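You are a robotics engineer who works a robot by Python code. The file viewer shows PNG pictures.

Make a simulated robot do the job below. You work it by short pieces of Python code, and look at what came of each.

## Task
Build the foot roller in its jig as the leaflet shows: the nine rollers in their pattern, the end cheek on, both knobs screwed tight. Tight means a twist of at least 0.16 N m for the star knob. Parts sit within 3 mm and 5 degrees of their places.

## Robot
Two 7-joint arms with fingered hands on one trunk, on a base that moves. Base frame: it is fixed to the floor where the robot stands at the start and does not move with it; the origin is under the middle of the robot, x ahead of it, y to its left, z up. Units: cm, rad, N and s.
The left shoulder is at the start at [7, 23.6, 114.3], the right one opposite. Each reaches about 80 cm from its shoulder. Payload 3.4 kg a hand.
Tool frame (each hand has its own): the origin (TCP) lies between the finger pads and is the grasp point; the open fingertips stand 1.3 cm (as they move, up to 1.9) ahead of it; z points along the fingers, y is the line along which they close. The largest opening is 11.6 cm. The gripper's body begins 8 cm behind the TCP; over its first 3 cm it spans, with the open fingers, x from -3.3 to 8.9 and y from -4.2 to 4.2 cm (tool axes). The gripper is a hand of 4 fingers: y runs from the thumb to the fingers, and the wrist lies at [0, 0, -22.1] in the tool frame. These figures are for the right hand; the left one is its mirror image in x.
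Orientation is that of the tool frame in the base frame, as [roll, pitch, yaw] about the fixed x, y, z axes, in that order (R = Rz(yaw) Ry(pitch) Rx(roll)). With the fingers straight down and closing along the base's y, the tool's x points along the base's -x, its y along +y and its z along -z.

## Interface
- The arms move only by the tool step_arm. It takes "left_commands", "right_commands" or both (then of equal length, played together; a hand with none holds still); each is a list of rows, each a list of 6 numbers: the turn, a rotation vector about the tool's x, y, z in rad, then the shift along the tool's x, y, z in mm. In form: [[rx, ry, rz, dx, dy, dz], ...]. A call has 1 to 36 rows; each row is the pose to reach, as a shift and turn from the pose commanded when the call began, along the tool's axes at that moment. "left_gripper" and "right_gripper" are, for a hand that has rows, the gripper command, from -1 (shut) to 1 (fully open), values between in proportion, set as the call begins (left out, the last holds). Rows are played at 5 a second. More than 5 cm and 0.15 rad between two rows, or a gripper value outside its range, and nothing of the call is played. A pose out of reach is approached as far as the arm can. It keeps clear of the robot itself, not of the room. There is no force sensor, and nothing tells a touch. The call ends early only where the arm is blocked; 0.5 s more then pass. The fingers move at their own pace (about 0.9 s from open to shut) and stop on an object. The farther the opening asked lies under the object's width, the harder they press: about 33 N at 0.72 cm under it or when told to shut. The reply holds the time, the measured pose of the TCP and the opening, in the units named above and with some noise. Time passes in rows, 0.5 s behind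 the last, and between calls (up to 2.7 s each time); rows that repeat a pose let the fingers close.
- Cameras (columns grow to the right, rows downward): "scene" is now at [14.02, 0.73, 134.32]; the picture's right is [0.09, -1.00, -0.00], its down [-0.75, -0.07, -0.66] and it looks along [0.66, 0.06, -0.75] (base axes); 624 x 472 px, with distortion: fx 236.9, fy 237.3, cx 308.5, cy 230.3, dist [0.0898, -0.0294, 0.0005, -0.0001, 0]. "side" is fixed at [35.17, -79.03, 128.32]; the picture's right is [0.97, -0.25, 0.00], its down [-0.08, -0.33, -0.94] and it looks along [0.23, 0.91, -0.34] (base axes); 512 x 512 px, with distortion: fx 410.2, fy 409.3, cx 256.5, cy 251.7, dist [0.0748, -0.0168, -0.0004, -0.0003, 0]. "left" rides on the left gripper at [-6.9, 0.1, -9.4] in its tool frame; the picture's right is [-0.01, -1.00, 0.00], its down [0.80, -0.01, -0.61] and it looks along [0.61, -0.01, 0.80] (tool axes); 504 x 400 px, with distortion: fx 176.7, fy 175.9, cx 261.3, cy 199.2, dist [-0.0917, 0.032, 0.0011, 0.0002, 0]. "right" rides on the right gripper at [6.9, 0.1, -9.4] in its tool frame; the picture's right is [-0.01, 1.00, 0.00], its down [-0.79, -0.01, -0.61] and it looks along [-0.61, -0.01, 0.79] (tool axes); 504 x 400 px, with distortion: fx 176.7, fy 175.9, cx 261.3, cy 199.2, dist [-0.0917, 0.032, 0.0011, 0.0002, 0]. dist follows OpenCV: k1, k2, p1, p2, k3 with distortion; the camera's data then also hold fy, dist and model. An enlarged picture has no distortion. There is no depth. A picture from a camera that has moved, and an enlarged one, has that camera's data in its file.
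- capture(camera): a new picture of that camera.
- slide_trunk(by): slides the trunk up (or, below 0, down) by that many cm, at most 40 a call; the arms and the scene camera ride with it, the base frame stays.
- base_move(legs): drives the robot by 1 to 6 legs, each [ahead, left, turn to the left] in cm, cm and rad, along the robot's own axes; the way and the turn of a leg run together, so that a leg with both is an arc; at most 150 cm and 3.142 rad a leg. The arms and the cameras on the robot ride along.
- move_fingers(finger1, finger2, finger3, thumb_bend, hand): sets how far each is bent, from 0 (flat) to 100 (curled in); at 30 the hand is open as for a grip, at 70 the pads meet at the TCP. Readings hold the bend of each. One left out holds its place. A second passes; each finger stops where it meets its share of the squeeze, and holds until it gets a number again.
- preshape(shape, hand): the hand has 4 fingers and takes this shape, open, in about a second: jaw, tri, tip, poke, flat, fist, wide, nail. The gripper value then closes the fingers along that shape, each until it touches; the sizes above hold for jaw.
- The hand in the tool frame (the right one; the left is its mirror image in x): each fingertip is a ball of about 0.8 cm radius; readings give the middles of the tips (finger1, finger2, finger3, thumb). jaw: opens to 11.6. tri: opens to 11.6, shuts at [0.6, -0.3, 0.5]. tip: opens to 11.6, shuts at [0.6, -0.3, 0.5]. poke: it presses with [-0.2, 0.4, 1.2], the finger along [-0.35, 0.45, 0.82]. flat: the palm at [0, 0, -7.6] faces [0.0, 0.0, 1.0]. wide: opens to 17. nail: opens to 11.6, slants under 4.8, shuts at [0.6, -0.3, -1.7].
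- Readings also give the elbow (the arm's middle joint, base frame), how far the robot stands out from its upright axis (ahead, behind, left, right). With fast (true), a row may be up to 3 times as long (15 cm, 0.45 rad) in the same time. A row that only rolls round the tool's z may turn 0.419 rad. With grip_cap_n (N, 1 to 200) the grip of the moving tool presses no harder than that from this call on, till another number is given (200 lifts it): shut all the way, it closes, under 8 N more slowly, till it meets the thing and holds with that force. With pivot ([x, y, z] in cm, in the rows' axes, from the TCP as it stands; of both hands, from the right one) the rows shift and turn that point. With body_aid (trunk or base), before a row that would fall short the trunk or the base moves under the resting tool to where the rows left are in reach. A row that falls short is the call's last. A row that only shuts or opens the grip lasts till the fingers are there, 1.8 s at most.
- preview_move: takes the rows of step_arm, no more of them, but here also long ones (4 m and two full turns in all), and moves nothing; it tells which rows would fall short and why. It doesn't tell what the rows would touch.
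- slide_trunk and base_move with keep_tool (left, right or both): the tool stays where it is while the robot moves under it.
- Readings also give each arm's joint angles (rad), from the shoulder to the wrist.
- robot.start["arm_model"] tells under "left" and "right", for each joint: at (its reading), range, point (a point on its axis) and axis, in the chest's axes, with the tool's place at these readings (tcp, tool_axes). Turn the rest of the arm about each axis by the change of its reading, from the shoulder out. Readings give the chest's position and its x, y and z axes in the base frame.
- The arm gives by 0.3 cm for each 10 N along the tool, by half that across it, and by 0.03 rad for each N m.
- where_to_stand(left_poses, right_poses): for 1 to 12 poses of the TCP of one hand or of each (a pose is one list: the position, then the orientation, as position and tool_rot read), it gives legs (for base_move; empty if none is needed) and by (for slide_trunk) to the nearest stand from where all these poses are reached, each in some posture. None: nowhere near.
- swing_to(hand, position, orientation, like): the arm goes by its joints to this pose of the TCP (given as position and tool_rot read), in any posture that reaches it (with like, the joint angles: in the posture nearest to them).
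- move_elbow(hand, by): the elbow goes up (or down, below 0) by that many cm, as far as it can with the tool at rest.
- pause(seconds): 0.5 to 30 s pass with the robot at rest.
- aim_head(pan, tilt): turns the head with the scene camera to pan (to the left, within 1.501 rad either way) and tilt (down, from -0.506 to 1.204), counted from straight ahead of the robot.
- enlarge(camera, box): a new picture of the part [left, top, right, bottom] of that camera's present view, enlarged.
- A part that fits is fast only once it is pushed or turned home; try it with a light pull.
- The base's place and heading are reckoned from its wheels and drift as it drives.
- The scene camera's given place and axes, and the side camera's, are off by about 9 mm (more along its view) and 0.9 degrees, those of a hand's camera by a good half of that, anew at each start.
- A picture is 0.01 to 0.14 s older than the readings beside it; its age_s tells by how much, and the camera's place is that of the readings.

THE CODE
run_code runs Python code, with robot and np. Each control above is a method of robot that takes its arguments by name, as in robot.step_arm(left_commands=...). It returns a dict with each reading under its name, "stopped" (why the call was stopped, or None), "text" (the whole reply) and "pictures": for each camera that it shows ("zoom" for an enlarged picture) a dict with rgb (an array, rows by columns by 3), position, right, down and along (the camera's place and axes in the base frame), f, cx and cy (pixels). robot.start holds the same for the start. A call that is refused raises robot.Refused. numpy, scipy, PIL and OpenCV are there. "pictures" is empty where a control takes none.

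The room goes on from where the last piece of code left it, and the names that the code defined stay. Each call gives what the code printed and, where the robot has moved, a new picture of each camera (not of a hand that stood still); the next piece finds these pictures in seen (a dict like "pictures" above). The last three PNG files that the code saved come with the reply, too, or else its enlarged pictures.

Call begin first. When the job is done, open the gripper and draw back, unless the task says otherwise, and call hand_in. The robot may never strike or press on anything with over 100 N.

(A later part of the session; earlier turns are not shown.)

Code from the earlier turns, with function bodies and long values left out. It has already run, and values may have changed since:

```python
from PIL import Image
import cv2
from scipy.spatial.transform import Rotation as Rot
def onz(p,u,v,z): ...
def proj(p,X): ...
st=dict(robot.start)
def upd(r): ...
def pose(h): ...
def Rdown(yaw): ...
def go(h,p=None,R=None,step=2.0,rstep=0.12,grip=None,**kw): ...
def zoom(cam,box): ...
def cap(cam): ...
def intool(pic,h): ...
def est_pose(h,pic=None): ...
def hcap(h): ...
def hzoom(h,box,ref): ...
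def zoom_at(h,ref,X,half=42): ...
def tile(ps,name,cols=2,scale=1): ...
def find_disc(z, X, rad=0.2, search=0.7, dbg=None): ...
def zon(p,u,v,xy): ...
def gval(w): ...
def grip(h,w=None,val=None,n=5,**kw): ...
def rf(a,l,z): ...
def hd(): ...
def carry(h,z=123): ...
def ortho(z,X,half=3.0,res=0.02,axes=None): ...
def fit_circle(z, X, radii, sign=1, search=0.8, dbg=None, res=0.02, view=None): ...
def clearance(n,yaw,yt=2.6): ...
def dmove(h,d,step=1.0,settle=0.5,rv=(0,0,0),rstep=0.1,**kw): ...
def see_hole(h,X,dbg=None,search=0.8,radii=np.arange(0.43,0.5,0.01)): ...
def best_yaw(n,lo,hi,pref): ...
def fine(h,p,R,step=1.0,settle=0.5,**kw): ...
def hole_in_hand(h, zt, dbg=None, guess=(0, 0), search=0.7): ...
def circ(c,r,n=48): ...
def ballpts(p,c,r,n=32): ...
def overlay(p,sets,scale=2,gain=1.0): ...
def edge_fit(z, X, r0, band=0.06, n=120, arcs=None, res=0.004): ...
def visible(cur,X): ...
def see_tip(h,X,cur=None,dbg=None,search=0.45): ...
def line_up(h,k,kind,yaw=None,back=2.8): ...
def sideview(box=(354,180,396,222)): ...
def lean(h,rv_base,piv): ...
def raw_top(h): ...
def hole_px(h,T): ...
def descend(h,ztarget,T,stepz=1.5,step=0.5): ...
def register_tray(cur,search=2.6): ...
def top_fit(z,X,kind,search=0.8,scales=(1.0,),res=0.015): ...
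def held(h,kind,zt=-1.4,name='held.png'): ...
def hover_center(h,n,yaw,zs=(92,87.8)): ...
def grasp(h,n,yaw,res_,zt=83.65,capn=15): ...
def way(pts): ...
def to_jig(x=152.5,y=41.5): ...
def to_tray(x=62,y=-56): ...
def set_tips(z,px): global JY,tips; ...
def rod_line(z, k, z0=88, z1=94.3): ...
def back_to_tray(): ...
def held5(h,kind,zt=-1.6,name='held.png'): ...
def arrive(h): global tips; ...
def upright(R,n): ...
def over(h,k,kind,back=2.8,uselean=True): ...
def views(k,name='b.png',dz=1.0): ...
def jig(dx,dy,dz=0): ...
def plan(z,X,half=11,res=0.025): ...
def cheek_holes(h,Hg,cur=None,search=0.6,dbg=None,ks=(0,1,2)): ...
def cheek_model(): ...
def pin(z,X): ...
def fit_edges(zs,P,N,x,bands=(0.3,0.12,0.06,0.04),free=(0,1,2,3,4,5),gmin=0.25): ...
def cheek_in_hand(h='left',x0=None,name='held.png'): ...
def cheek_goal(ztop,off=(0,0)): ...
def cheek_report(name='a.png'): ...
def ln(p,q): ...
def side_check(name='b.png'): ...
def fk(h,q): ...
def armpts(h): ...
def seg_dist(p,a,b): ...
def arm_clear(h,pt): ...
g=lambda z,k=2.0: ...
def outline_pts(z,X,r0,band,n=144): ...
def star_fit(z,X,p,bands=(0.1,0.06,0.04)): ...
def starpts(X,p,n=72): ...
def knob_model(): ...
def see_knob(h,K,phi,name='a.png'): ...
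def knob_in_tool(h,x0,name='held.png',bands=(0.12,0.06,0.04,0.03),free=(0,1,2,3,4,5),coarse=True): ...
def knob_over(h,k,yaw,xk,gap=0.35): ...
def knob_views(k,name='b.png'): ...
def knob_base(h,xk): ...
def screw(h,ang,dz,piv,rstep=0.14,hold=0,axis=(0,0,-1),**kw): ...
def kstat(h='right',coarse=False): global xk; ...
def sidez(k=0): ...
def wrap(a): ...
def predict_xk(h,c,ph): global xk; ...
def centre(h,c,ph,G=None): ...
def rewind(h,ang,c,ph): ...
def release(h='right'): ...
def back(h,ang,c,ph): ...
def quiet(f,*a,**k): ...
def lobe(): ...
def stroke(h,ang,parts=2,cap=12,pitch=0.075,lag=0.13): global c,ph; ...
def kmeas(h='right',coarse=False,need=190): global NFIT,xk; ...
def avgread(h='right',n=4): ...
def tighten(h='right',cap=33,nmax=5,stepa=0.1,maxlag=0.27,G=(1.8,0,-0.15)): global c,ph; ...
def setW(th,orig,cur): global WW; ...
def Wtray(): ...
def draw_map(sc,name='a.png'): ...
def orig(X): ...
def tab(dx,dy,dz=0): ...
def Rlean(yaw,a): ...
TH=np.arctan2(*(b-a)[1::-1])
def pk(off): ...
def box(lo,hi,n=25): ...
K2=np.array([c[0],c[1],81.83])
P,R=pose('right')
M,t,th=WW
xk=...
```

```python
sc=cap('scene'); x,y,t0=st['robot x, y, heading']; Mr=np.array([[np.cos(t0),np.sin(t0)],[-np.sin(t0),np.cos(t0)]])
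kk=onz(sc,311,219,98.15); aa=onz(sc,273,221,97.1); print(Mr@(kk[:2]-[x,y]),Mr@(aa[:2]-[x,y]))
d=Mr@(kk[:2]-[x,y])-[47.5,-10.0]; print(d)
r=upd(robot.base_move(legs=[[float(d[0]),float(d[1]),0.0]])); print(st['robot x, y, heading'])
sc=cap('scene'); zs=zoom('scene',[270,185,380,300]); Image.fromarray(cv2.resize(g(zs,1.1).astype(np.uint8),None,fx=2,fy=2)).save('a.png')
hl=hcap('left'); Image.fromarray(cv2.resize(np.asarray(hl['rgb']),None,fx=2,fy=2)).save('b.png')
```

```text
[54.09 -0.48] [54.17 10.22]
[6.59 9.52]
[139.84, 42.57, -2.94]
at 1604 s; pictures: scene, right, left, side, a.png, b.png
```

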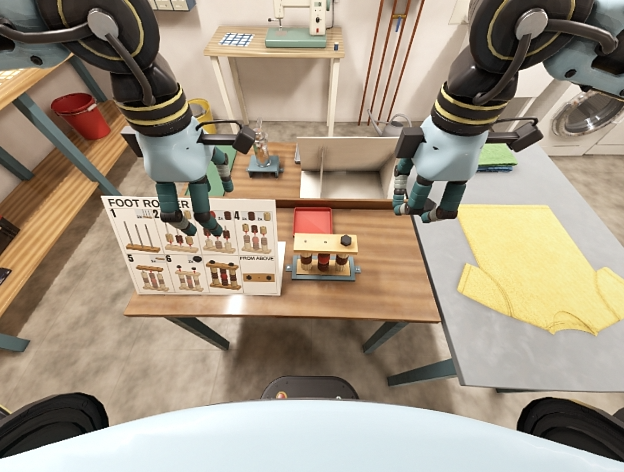

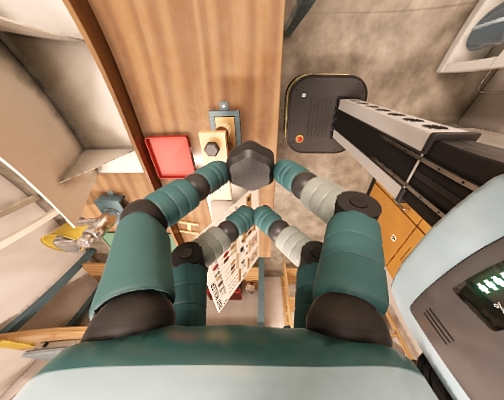

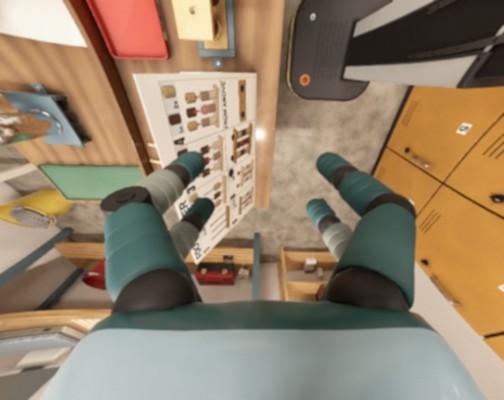

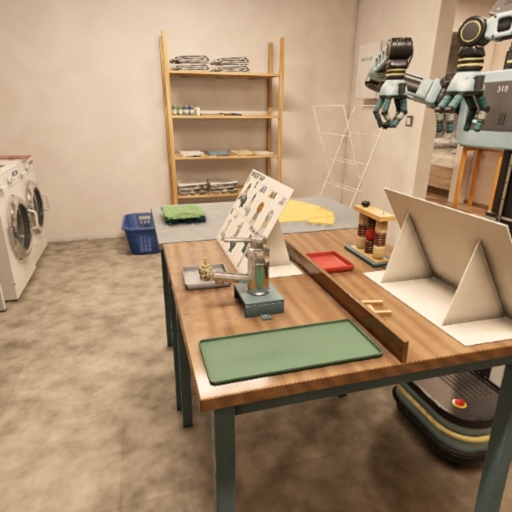

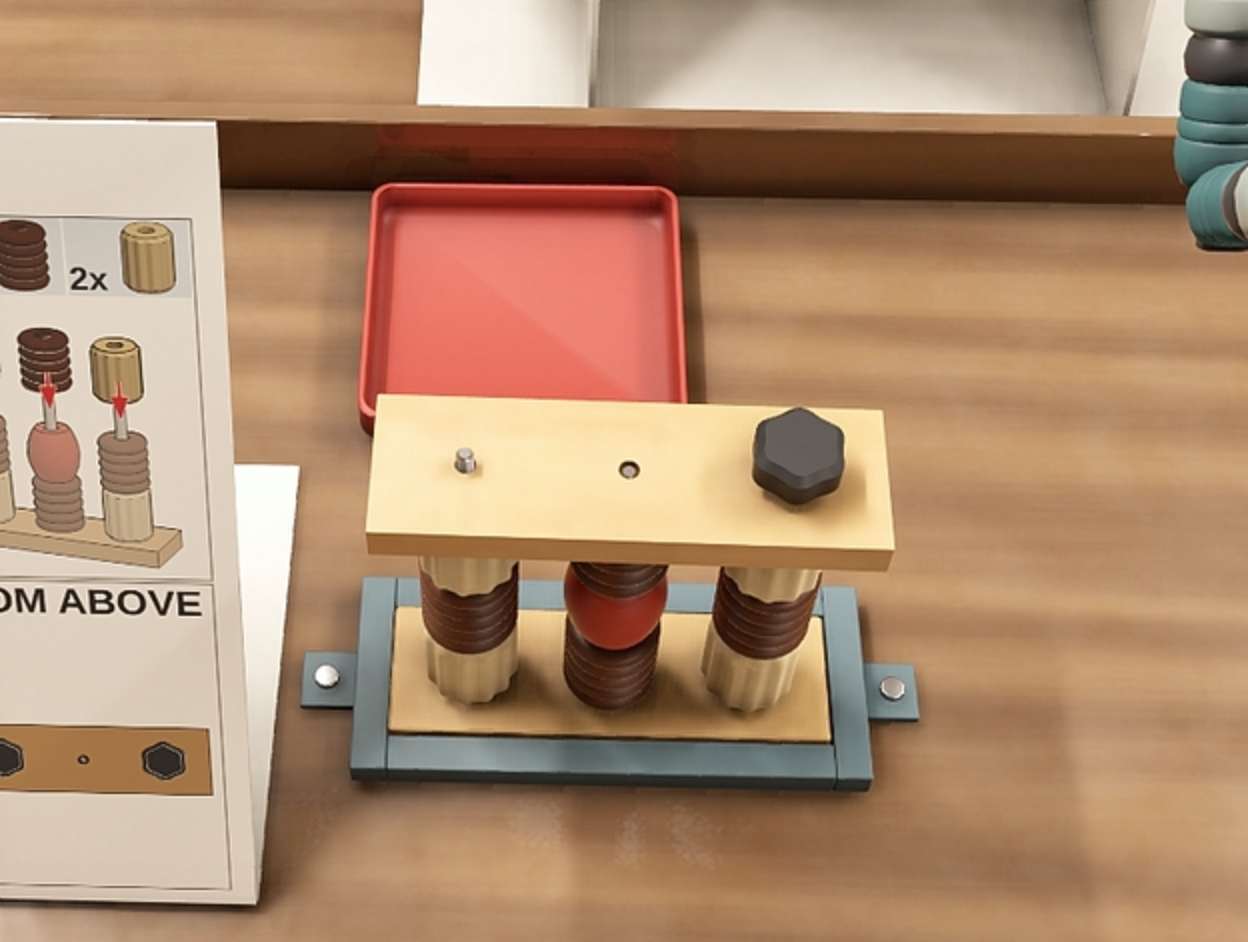

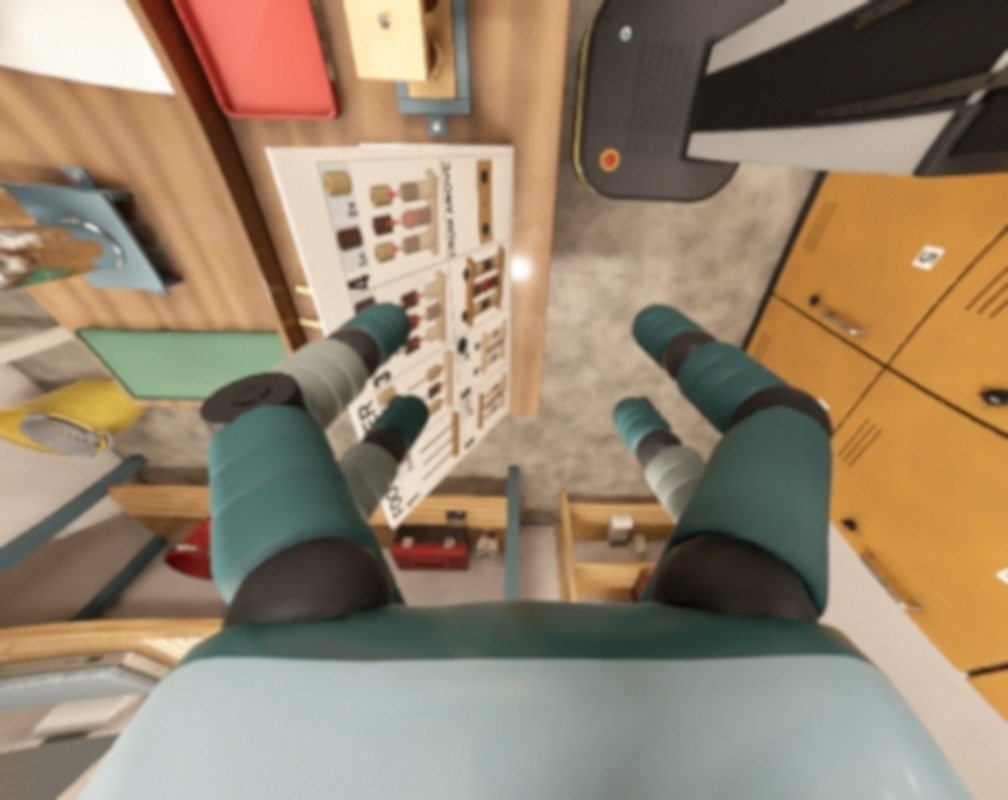

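```python
A0=onz(zs,463.5/2,455/2,97.1); C0=onz(zs,798/2,447/2,98.15); LT=onz(zs,216/2,122/2,107); LF=onz(zs,259/2,905/2,80.2)
e0=onz(zs,377/2,394/2,96.23); e1=onz(zs,882/2,410/2,96.23); JY=np.arctan2(*(e1-e0)[1::-1]); print(A0,C0,LT,LF,JY,np.linalg.norm((A0-C0)[:2]))
tips=np.array([[C0[0],C0[1],97.1],[*((A0+C0)/2)[:2],96.13],A0]); KI=2
def Rupright(yaw,xk):
    a=Rot.from_rotvec(xk[3:]).as_matrix()[:,2]; v=np.cross(a,[0,0,1.]); s=np.linalg.norm(v)
    return Rdown(yaw)@Rot.from_rotvec(v/s*np.arcsin(s)).as_matrix()
def hub(xk): return xk[:3]+1.8*Rot.from_rotvec(xk[3:]).as_matrix()[:,2]
YA=-2.58; RA=Rupright(YA,xk); print(RA@Rot.from_rotvec(xk[3:]).as_matrix()[:,2])
back_=-np.array([np.cos(YA),np.sin(YA),0])
r=go('right',A0+back_*3+[0,0,18]-RA@hub(xk),RA,step=2,rstep=0.08); print(st['right_joint angles'])
r=go('right',A0+back_*3+[0,0,6]-RA@hub(xk),RA,step=1.5); upd(robot.pause(seconds=0.5))
xk=knob_in_tool('right',xk,coarse=False)
cur=hcap('right'); z=zoom_at('right',cur,A0,half=42); Image.fromarray(overlay(z,[A0[None]],scale=2,gain=1.0)).save('a.png'); print(proj(z,A0))
```

```text
[93.33 32.08 97.1 ] [91.54 42.56 98.15] [ 89.56  23.84 107.  ] [103.42  26.37  80.2 ] 1.7371281407422865 10.633909186477752
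[-0.  0. -1.]
[1.693, 0.253, -1.485, 1.48, -1.316, 1.785, -0.658]
knob at [ 1.96 -0.05 -0.16] axis [0.17 0.02 0.98] lobe 0.001 203 234
[253.33 202.8 ]
at 1612 s; pictures: scene, right, side, held.png, a.png
```

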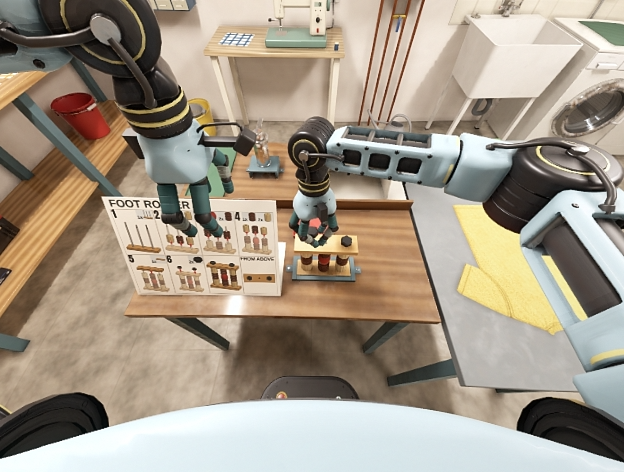

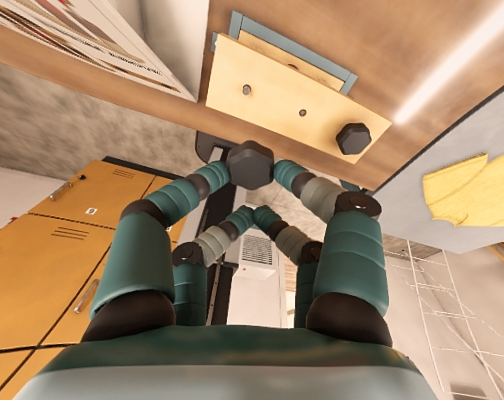

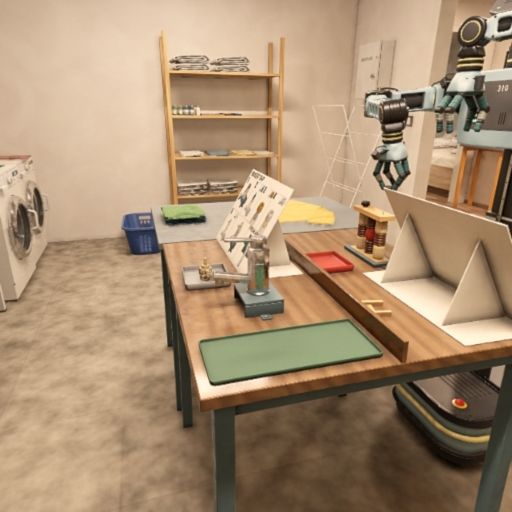

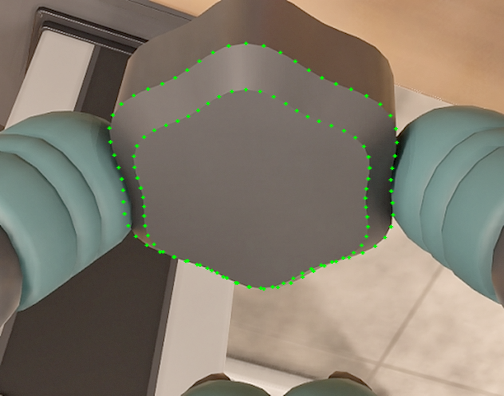

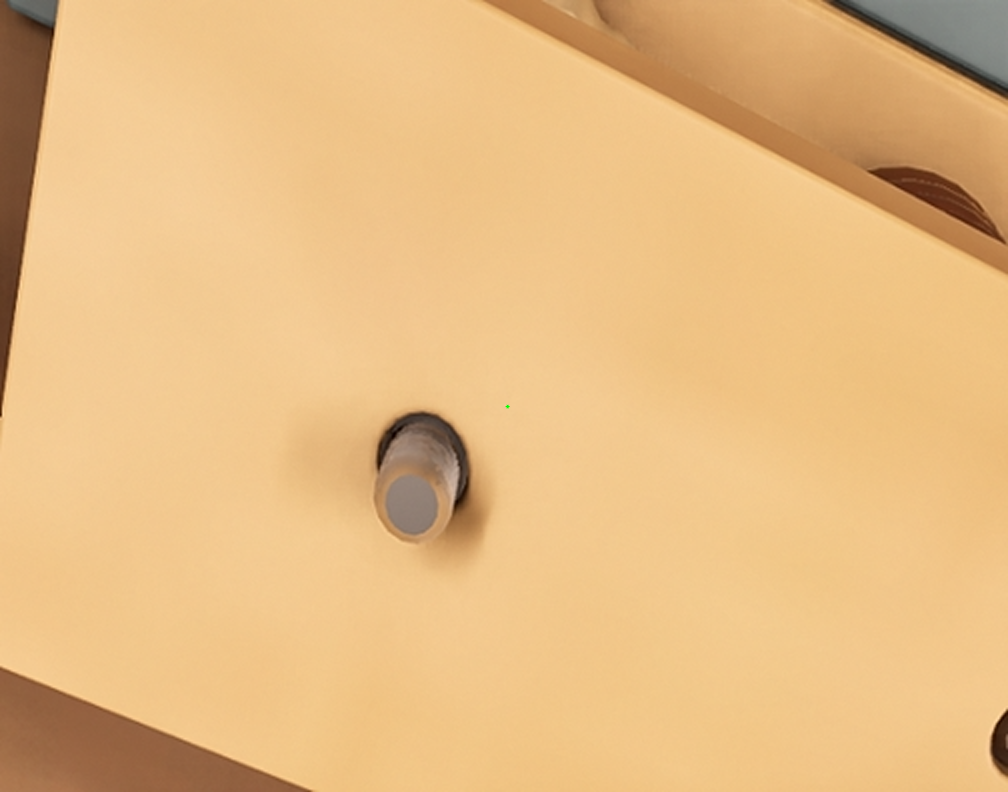

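```python
A1=onz(z,411/2,504/2,97.1); print(A1); bias=A1-A0; LT=LT+bias; LF=LF+bias; tips=tips+bias
print('leaf foot by hand',onz(cur,197,101,80.2),LF,LT)
r=go('left',rf(33,24,123),Rdown(hd()+np.pi/2),step=3)
dbg=[]; Pt,rr,s,cur,z=see_tip('right',A1,None,dbg); print(Pt,rr,s); tips[2]=Pt
RA=Rupright(YA,xk); tgt=tips[2]+back_*2.4+[0,0,1.5]-RA@hub(xk)
r=go('right',tgt,RA,step=1.0); upd(robot.pause(seconds=0.5)); fine('right',tgt,RA)
xk=knob_in_tool('right',xk,coarse=False)
Pt,rr,s,cur,z=see_tip('right',tips[2],None,dbg); P,Rm=cur['tool']; print('tip',Pt,rr,s); d=Pt-(P+Rm@hub(xk)); print('to go',d,'axis',Rm@Rot.from_rotvec(xk[3:]).as_matrix()[:,2])
tile([z,dbg[-1],np.asarray(Image.open('held.png'))],'a.png',cols=3); knob_views(2)
```

```text
[94.25 31.78 97.1 ]
leaf foot by hand [104.73  25.91  80.2 ] [104.33  26.07  80.2 ] [ 90.48  23.55 107.  ]
[94.25 31.79 97.1 ] 0.195 0.7984738349914551
knob at [ 1.97 -0.05 -0.15] axis [0.17 0.02 0.98] lobe 0.001 207 234
tip [94.28 31.8  97.1 ] 0.195 0.8621529340744019
to go [-2.01 -1.29 -1.5 ] axis [ 0.  0. -1.]
at 1617 s; pictures: scene, right, left, side, held.png, a.png, b.png
```

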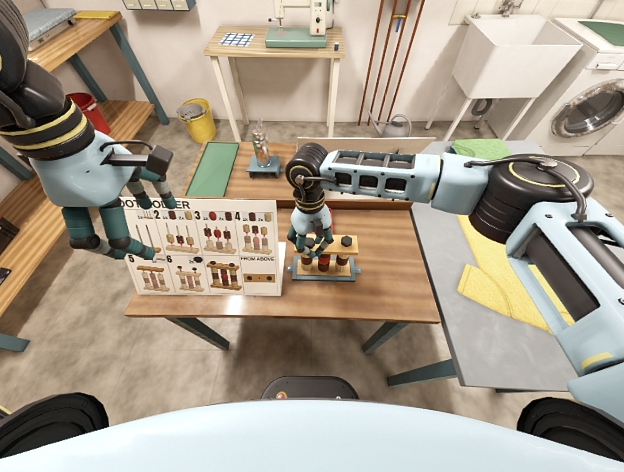

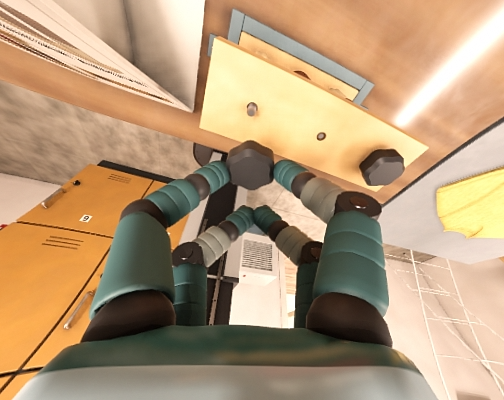

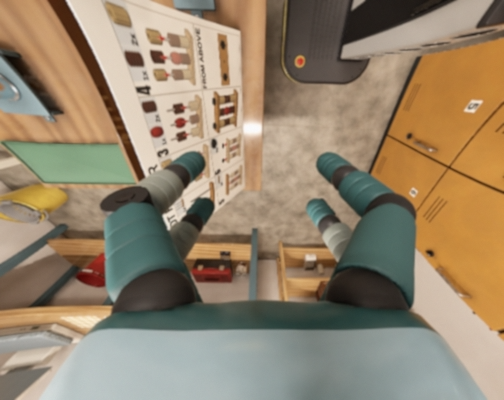

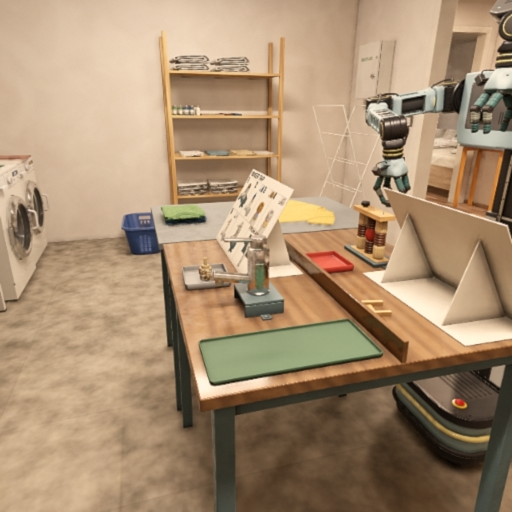

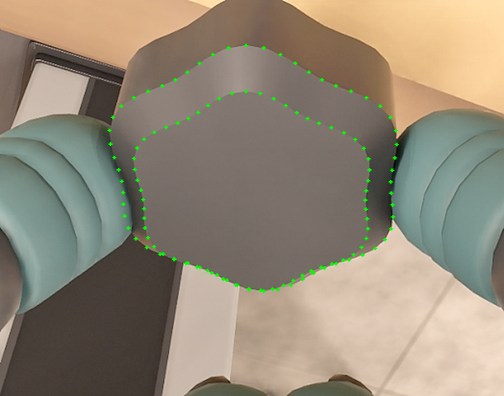

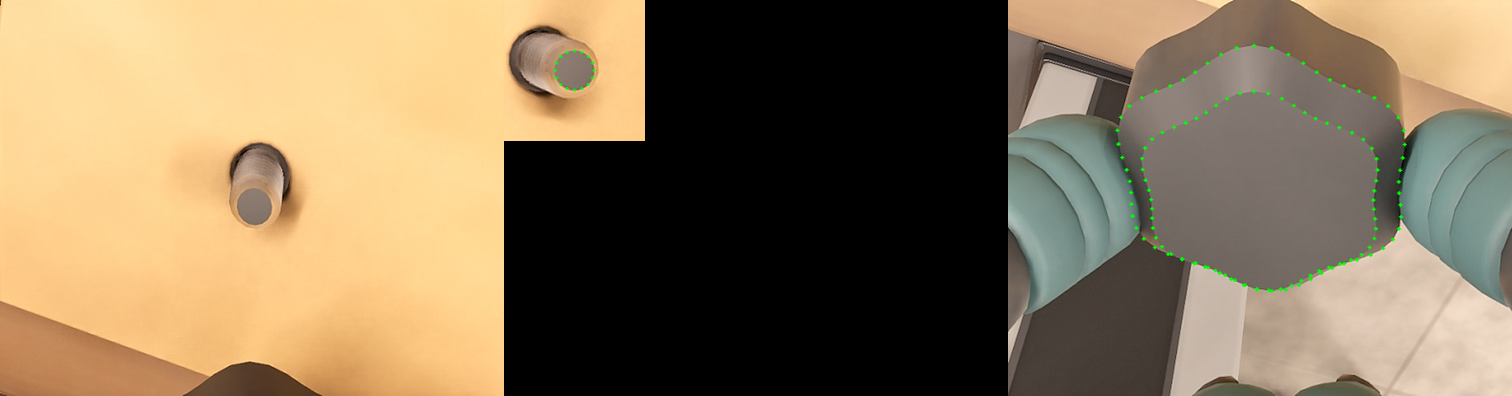

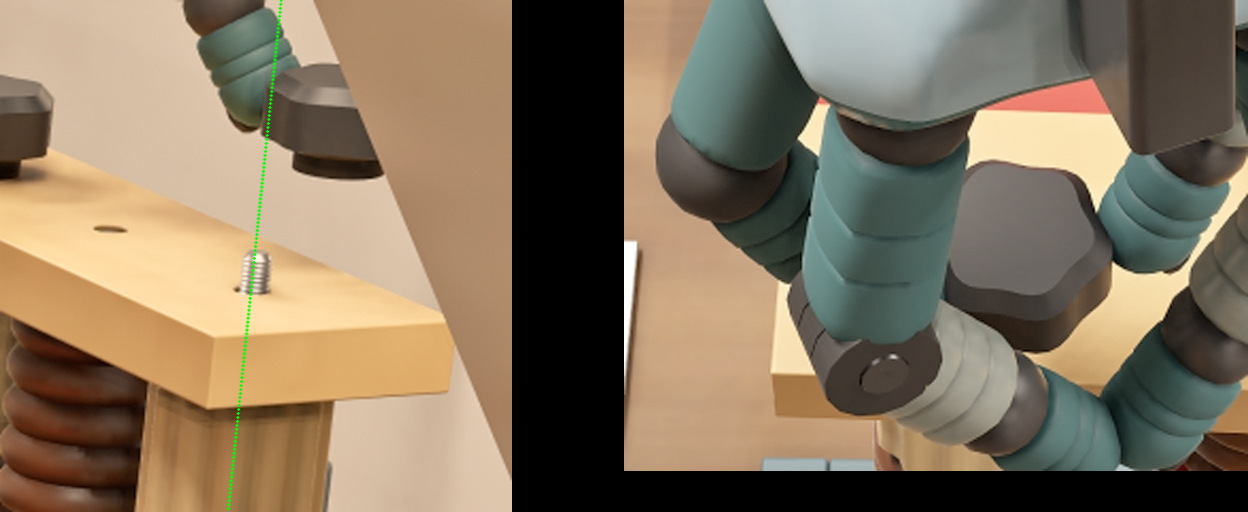

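```python
tips[2]=Pt
r=dmove('right',[d[0],d[1],0],step=0.7,settle=0); r=dmove('right',[0,0,d[2]+0.3],step=0.4)
xk=knob_in_tool('right',xk,coarse=False); c,A=knob_base('right',xk); print(c+1.8*A[:,2]); knob_views(2)
```

```text
knob at [ 1.97 -0.05 -0.15] axis [0.17 0.02 0.99] lobe 0.000 208 232
   knob top [94.2  31.8  99.11] axis [ 0.    0.01 -1.  ] hub off [-0.07  0.01] tool z 99.29
[94.2  31.82 97.31]
at 1620 s; pictures: scene, right, side, held.png, b.png
```

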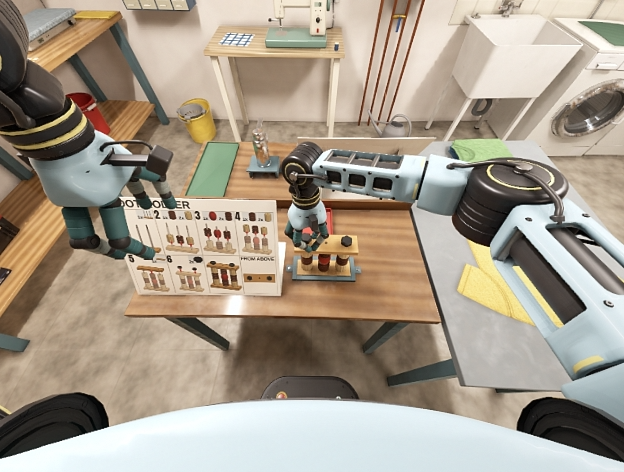

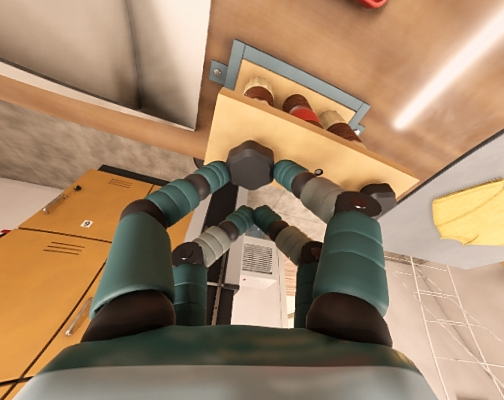

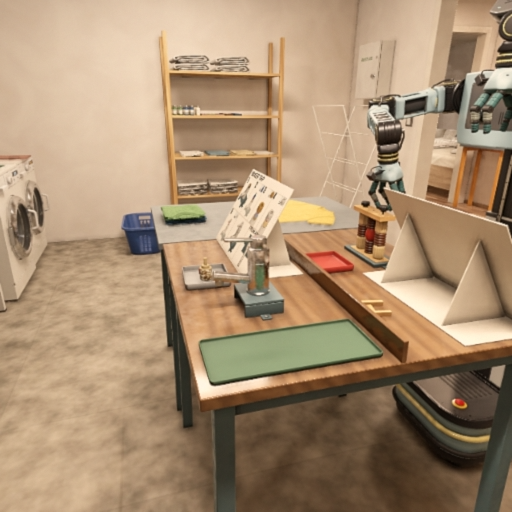

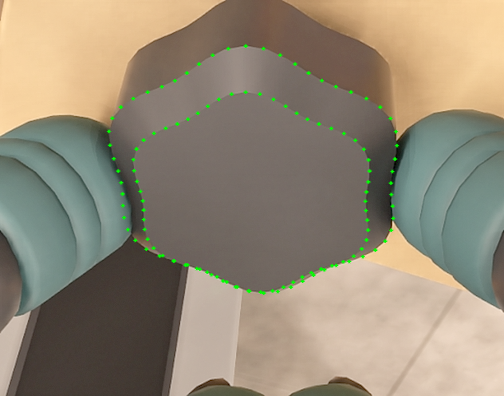

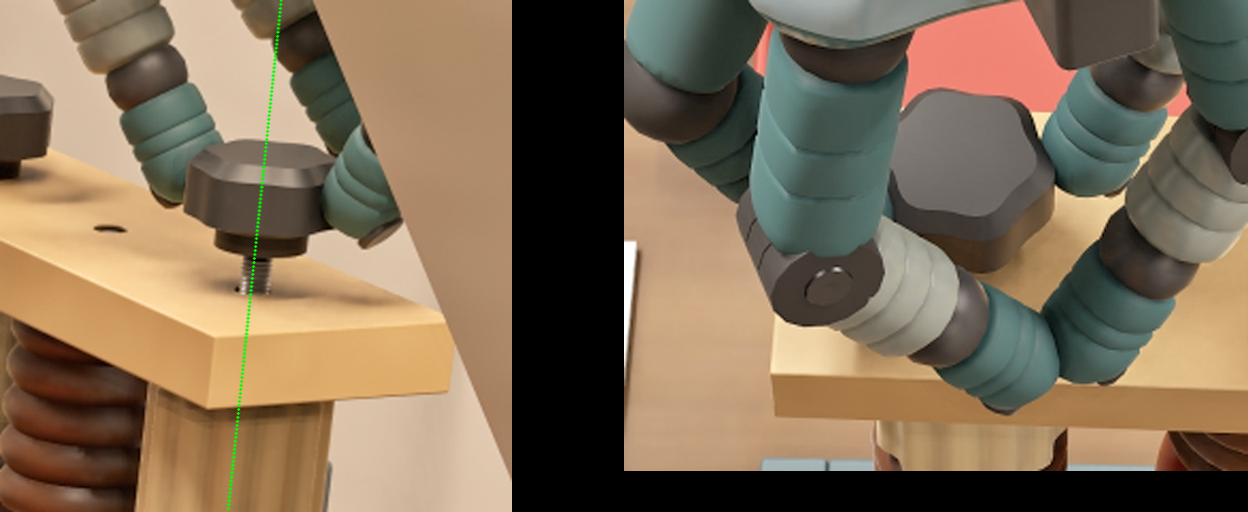

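```python
ims=[]
for dz in (-0.25,-0.18,-0.12):
    r=dmove('right',[0.015,0,dz],step=0.1)
    xk=knob_in_tool('right',xk,coarse=False); c,A=knob_base('right',xk); ims.append(sidez(2))
    if abs(xk[2]+0.15)>0.1 or np.hypot(*A[:2,2])>0.06: break
tile(ims,'b.png',cols=3)
```

```text
knob at [ 1.97 -0.05 -0.15] axis [0.17 0.02 0.99] lobe 0.001 203 232
   knob top [94.19 31.74 98.94] axis [ 0.    0.01 -1.  ] hub off [-0.09 -0.05] tool z 99.13
knob at [ 1.97 -0.04 -0.1 ] axis [0.17 0.01 0.99] lobe 0.000 201 228
   knob top [94.24 31.79 98.62] axis [ 0.01  0.   -1.  ] hub off [-0.02 -0.01] tool z 98.86
knob at [ 1.97 -0.03 -0.15] axis [0.17 0.01 0.99] lobe 0.003 204 232
   knob top [94.23 31.78 98.63] axis [ 0.  0. -1.] hub off [-0.04 -0.02] tool z 98.82
at 1623 s; pictures: scene, right, side, held.png, b.png
```

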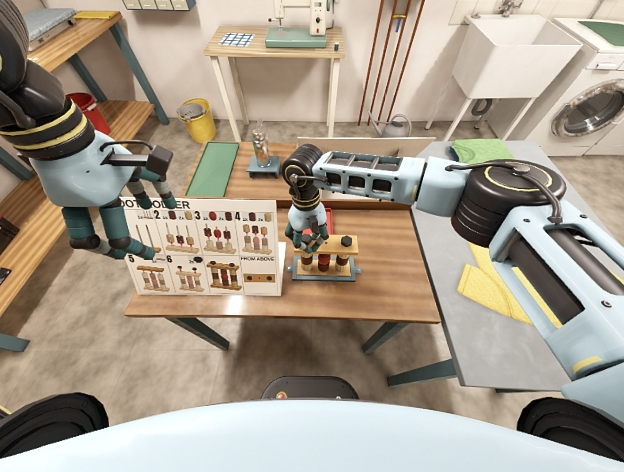

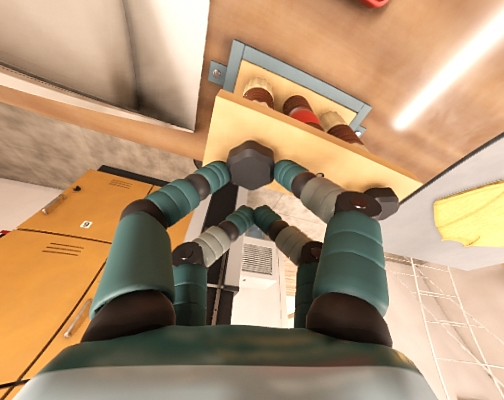

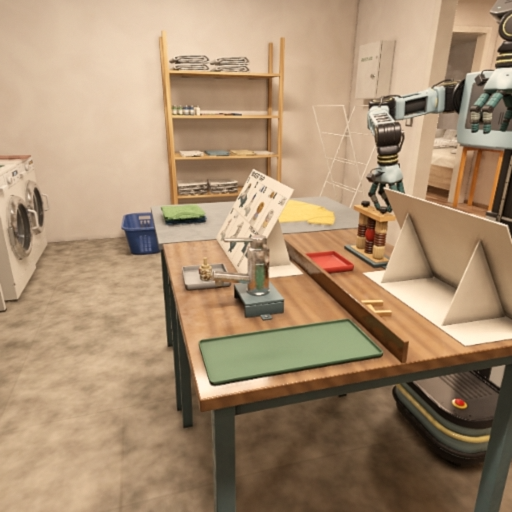

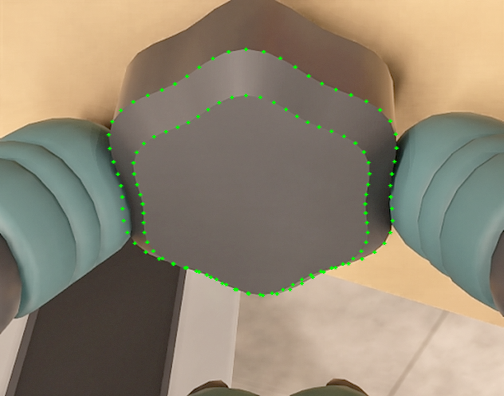

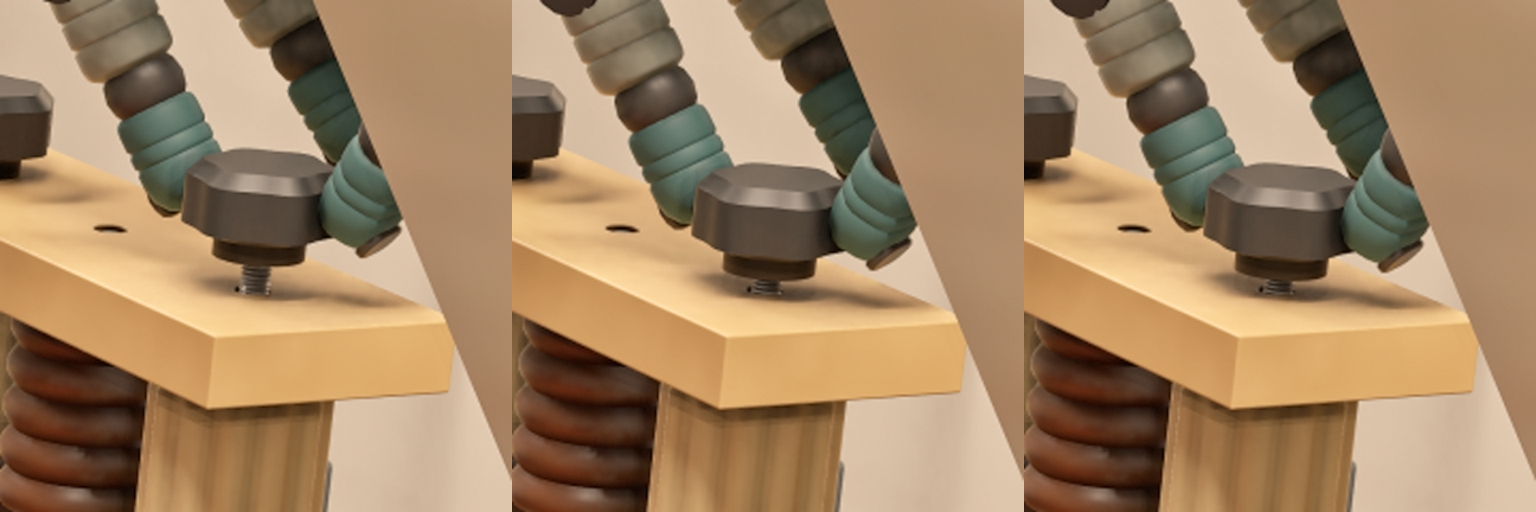

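```python
piv=xk[:3]+0.9*Rot.from_rotvec(xk[3:]).as_matrix()[:,2]
r=screw('right',1.05,-0.01,piv,rstep=0.1); upd(robot.pause(seconds=0.5)); kstat(); a0=sidez(2)
zs=zoom('scene',[262,185,352,275]); Image.fromarray(cv2.resize(g(zs,1.1).astype(np.uint8),None,fx=1.5,fy=1.5)).save('a.png')
r=dmove('right',[0,0,0.25],step=0.1); kstat(); a1=sidez(2); tile([a0,a1],'b.png')
```

```text
knob at [ 1.99 -0.04 -0.16] axis [0.17 0.02 0.99] lobe -0.041 199 225
   knob top [94.33 31.66 98.63] axis [ 0. -0. -1.] hub off [ 0.06 -0.14] tool z 98.81
   knob yaw 2.691 rot [-3.124, 0.171, 2.654] j7 0.276 tips [1.93, 2.06, 0.36] [1.83, -1.94, 0.41]
knob at [ 2.01 -0.02 -0.08] axis [0.17 0.01 0.99] lobe -0.040 189 226
   knob top [94.26 31.79 98.71] axis [ 0.   -0.01 -1.  ] hub off [-0.01 -0.03] tool z 98.97
   knob yaw 2.692 rot [-3.125, 0.173, 2.655] j7 0.276 tips [1.85, 1.95, 0.44] [1.83, -1.94, 0.41]
at 1628 s; pictures: scene, right, side, a.png, held.png, b.png
```

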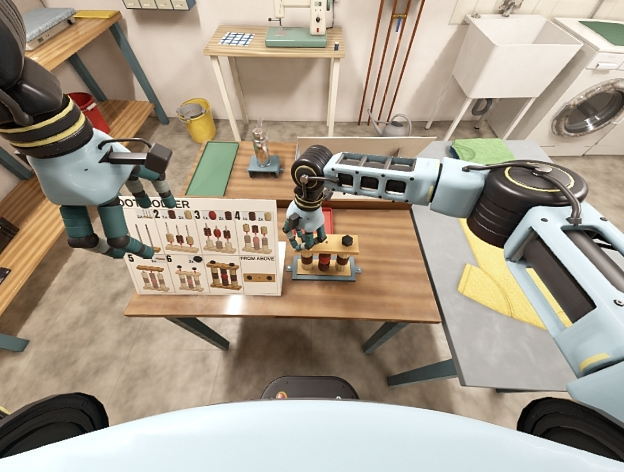

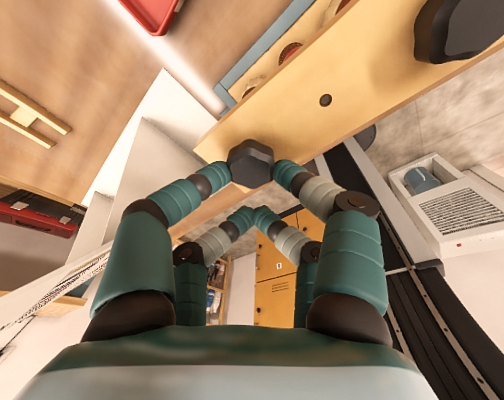

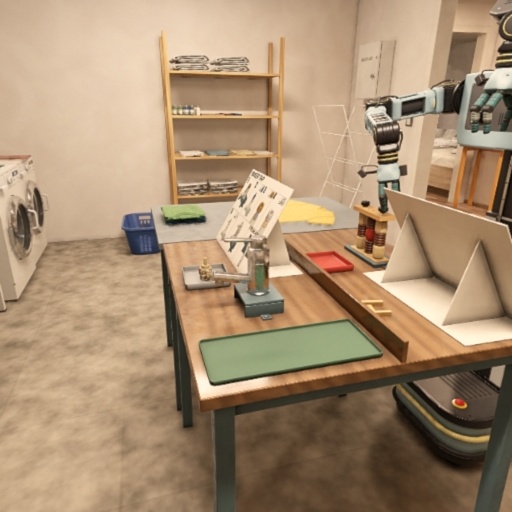

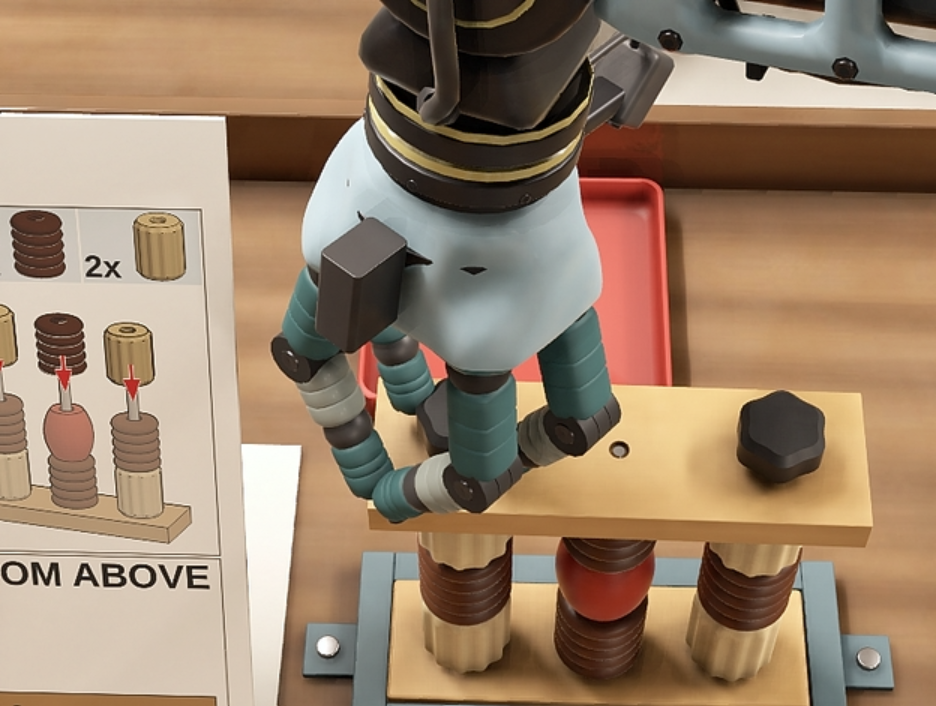

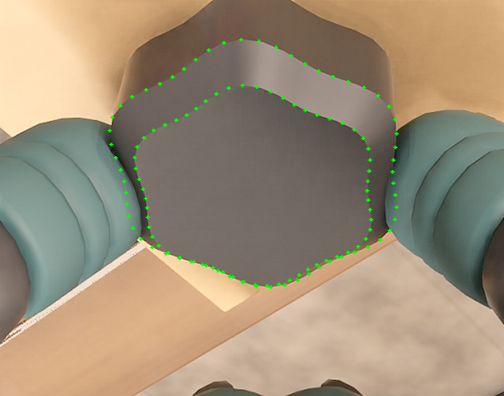

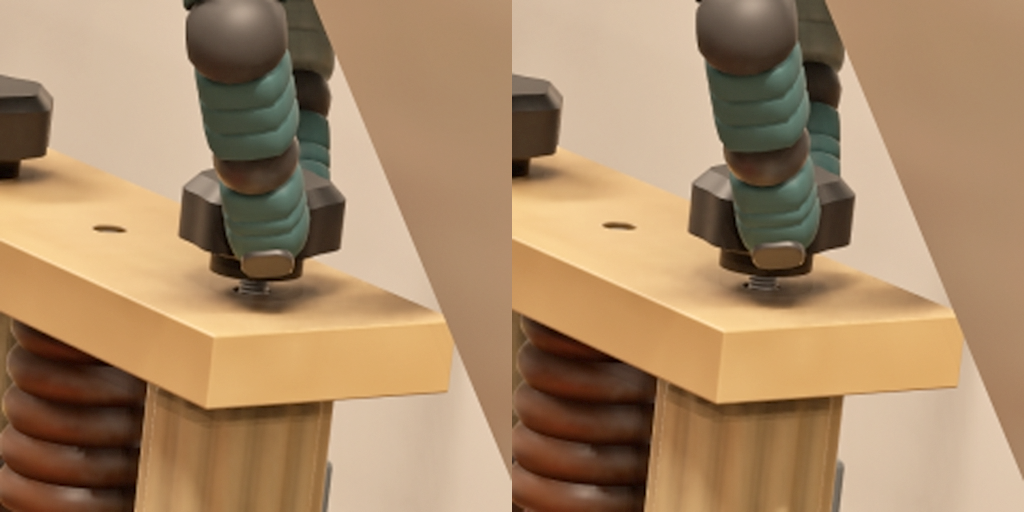

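```python
r=dmove('right',[0,0,-0.2],step=0.1)
r=upd(robot.move_fingers(finger1=56,thumb_bend=56,hand='right')); upd(robot.pause(seconds=0.5)); print(st['right_fingertips'],st['right_bend'])
KC=np.array([tips[2][0],tips[2][1],98.6]); c,ph=kmeas(need=180); a2=sidez(2); tile([a0,a2],'b.png')
zs=zoom('scene',[262,185,352,275]); Image.fromarray(cv2.resize(g(zs,1.1).astype(np.uint8),None,fx=1.5,fy=1.5)).save('a.png')
```

```text
[[1.89, 2.94, 0.4], [-1.84, 0.63, 0.34], [-1.86, -0.57, 0.44], [1.83, -2.94, 0.39]] [56.0, 71.0, 71.0, 55.0]
knob [ 1.95 -0.03 -0.09] lobe -0.042 n 209 top [94.26 31.74 98.65] yaw 2.691 axis [ 0. -0. -1.] toolz 98.90 j7 0.28
at 1631 s; pictures: scene, right, side, held.png, b.png, a.png
```

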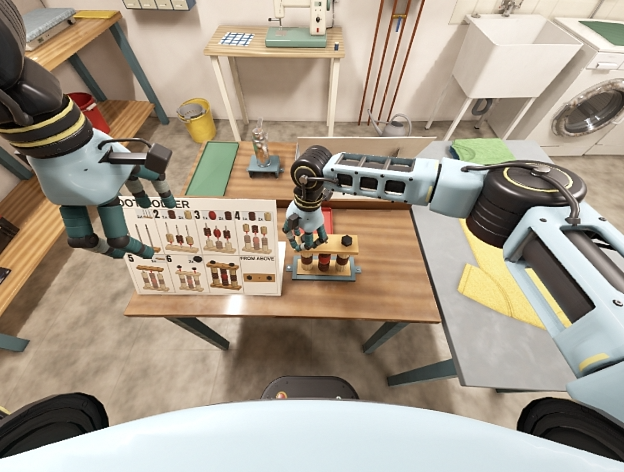

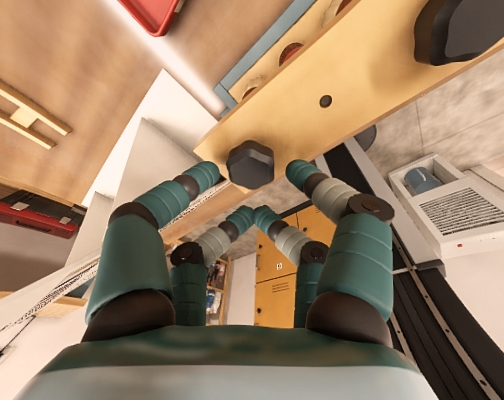

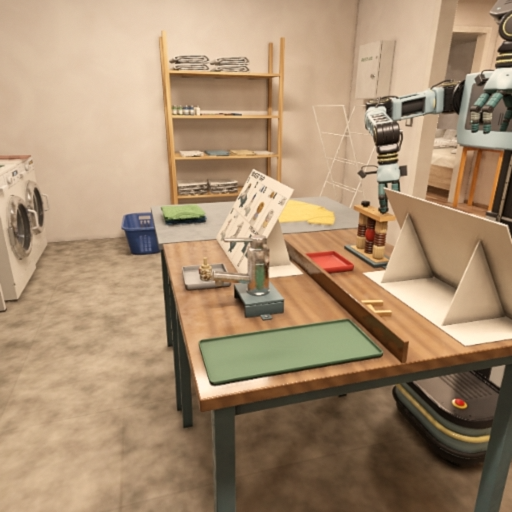

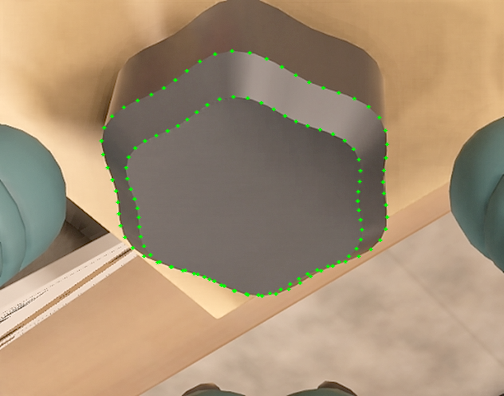

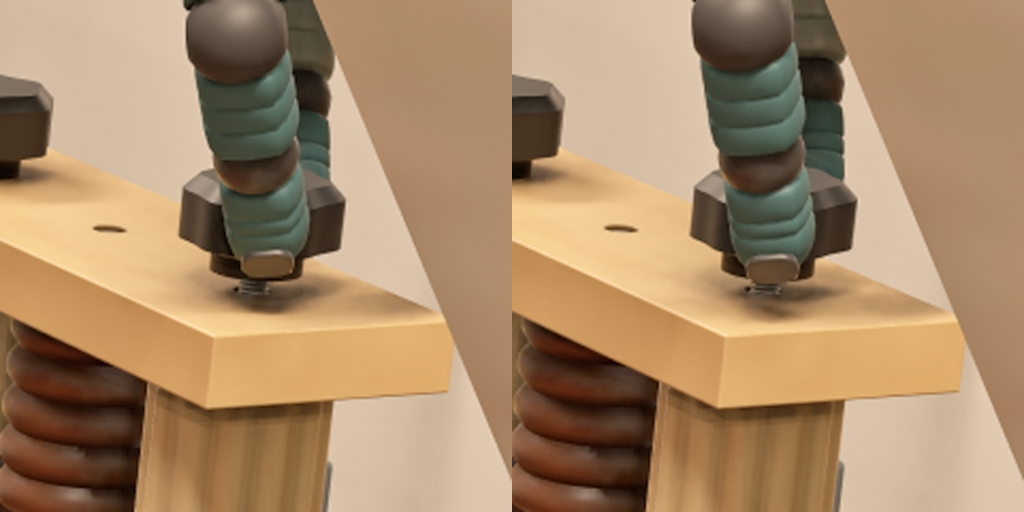

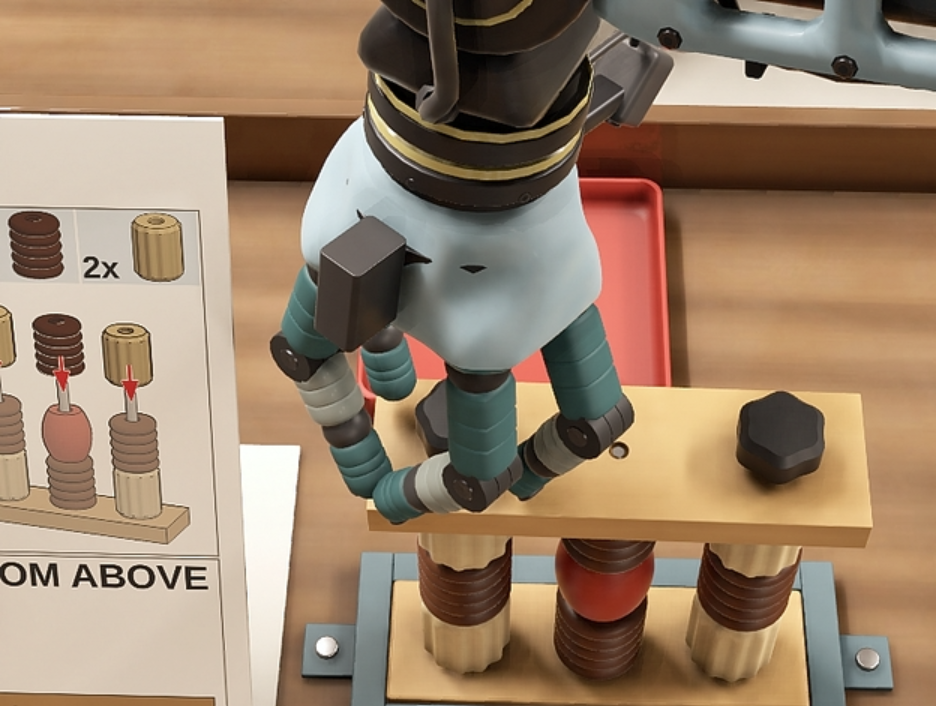

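```python
GK=np.array([1.85,0,-0.22]); TOT=1.0
def uyaw(): 
    y=st['right_tool_rot'][2]; return y-2*np.pi if y>0.5 else y
rewind('right',1.05,c,ph); upd(robot.pause(seconds=0.5)); predict_xk('right',c,ph); c,ph=kmeas()
grip('right',w=4.2,n=3)
centre('right',c,ph); predict_xk('right',c,ph); c,ph=kmeas()
def to_start(h='right',top=-0.65):
    global c,ph
    ys=top-((top-ph)%(np.pi/3)); ang=ys-uyaw()
    c,ph=quiet(back,h,ang,c,ph); KC[:]=c; return uyaw()
ys=to_start(); print(ys,xk[:3],st['right_joint angles'])
zs=zoom('scene',[262,185,352,275]); Image.fromarray(cv2.resize(g(zs,1.1).astype(np.uint8),None,fx=1.5,fy=1.5)).save('a.png')
done,ok=stroke('right',ys+3.3,parts=2,cap=18,lag=0.2,pitch=0.06); TOT+=done+lobe(); print(TOT,ok)
zs=zoom('scene',[262,185,352,275]); Image.fromarray(cv2.resize(g(zs,1.1).astype(np.uint8),None,fx=1.5,fy=1.5)).save('c.png'); tile([a2,sidez(2)],'b.png')
```

```text
knob [ 1.95  0.06 -0.11] lobe -0.035 n 221 top [94.19 31.81 98.61] yaw -2.544 axis [ 0. -0. -1.] toolz 98.84 j7 -0.79
knob [ 1.89  0.02 -0.15] lobe -0.002 n 230 top [94.16 31.79 98.54] yaw -2.545 axis [ 0.  0. -1.] toolz 98.39 j7 -0.66
-1.493 [ 1.88  0.05 -0.24] [1.464, 0.253, -1.758, 1.47, -1.656, 1.346, -1.778]
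[ 1.88  0.04 -0.22] [ 1.86  0.01 -0.35] -0.204 | free top [94.23 31.78 98.6 ] lobe -0.208 j7 -0.822
1.6959751741976594 False
at 1647 s; pictures: scene, right, side, held.png, c.png, b.png
```

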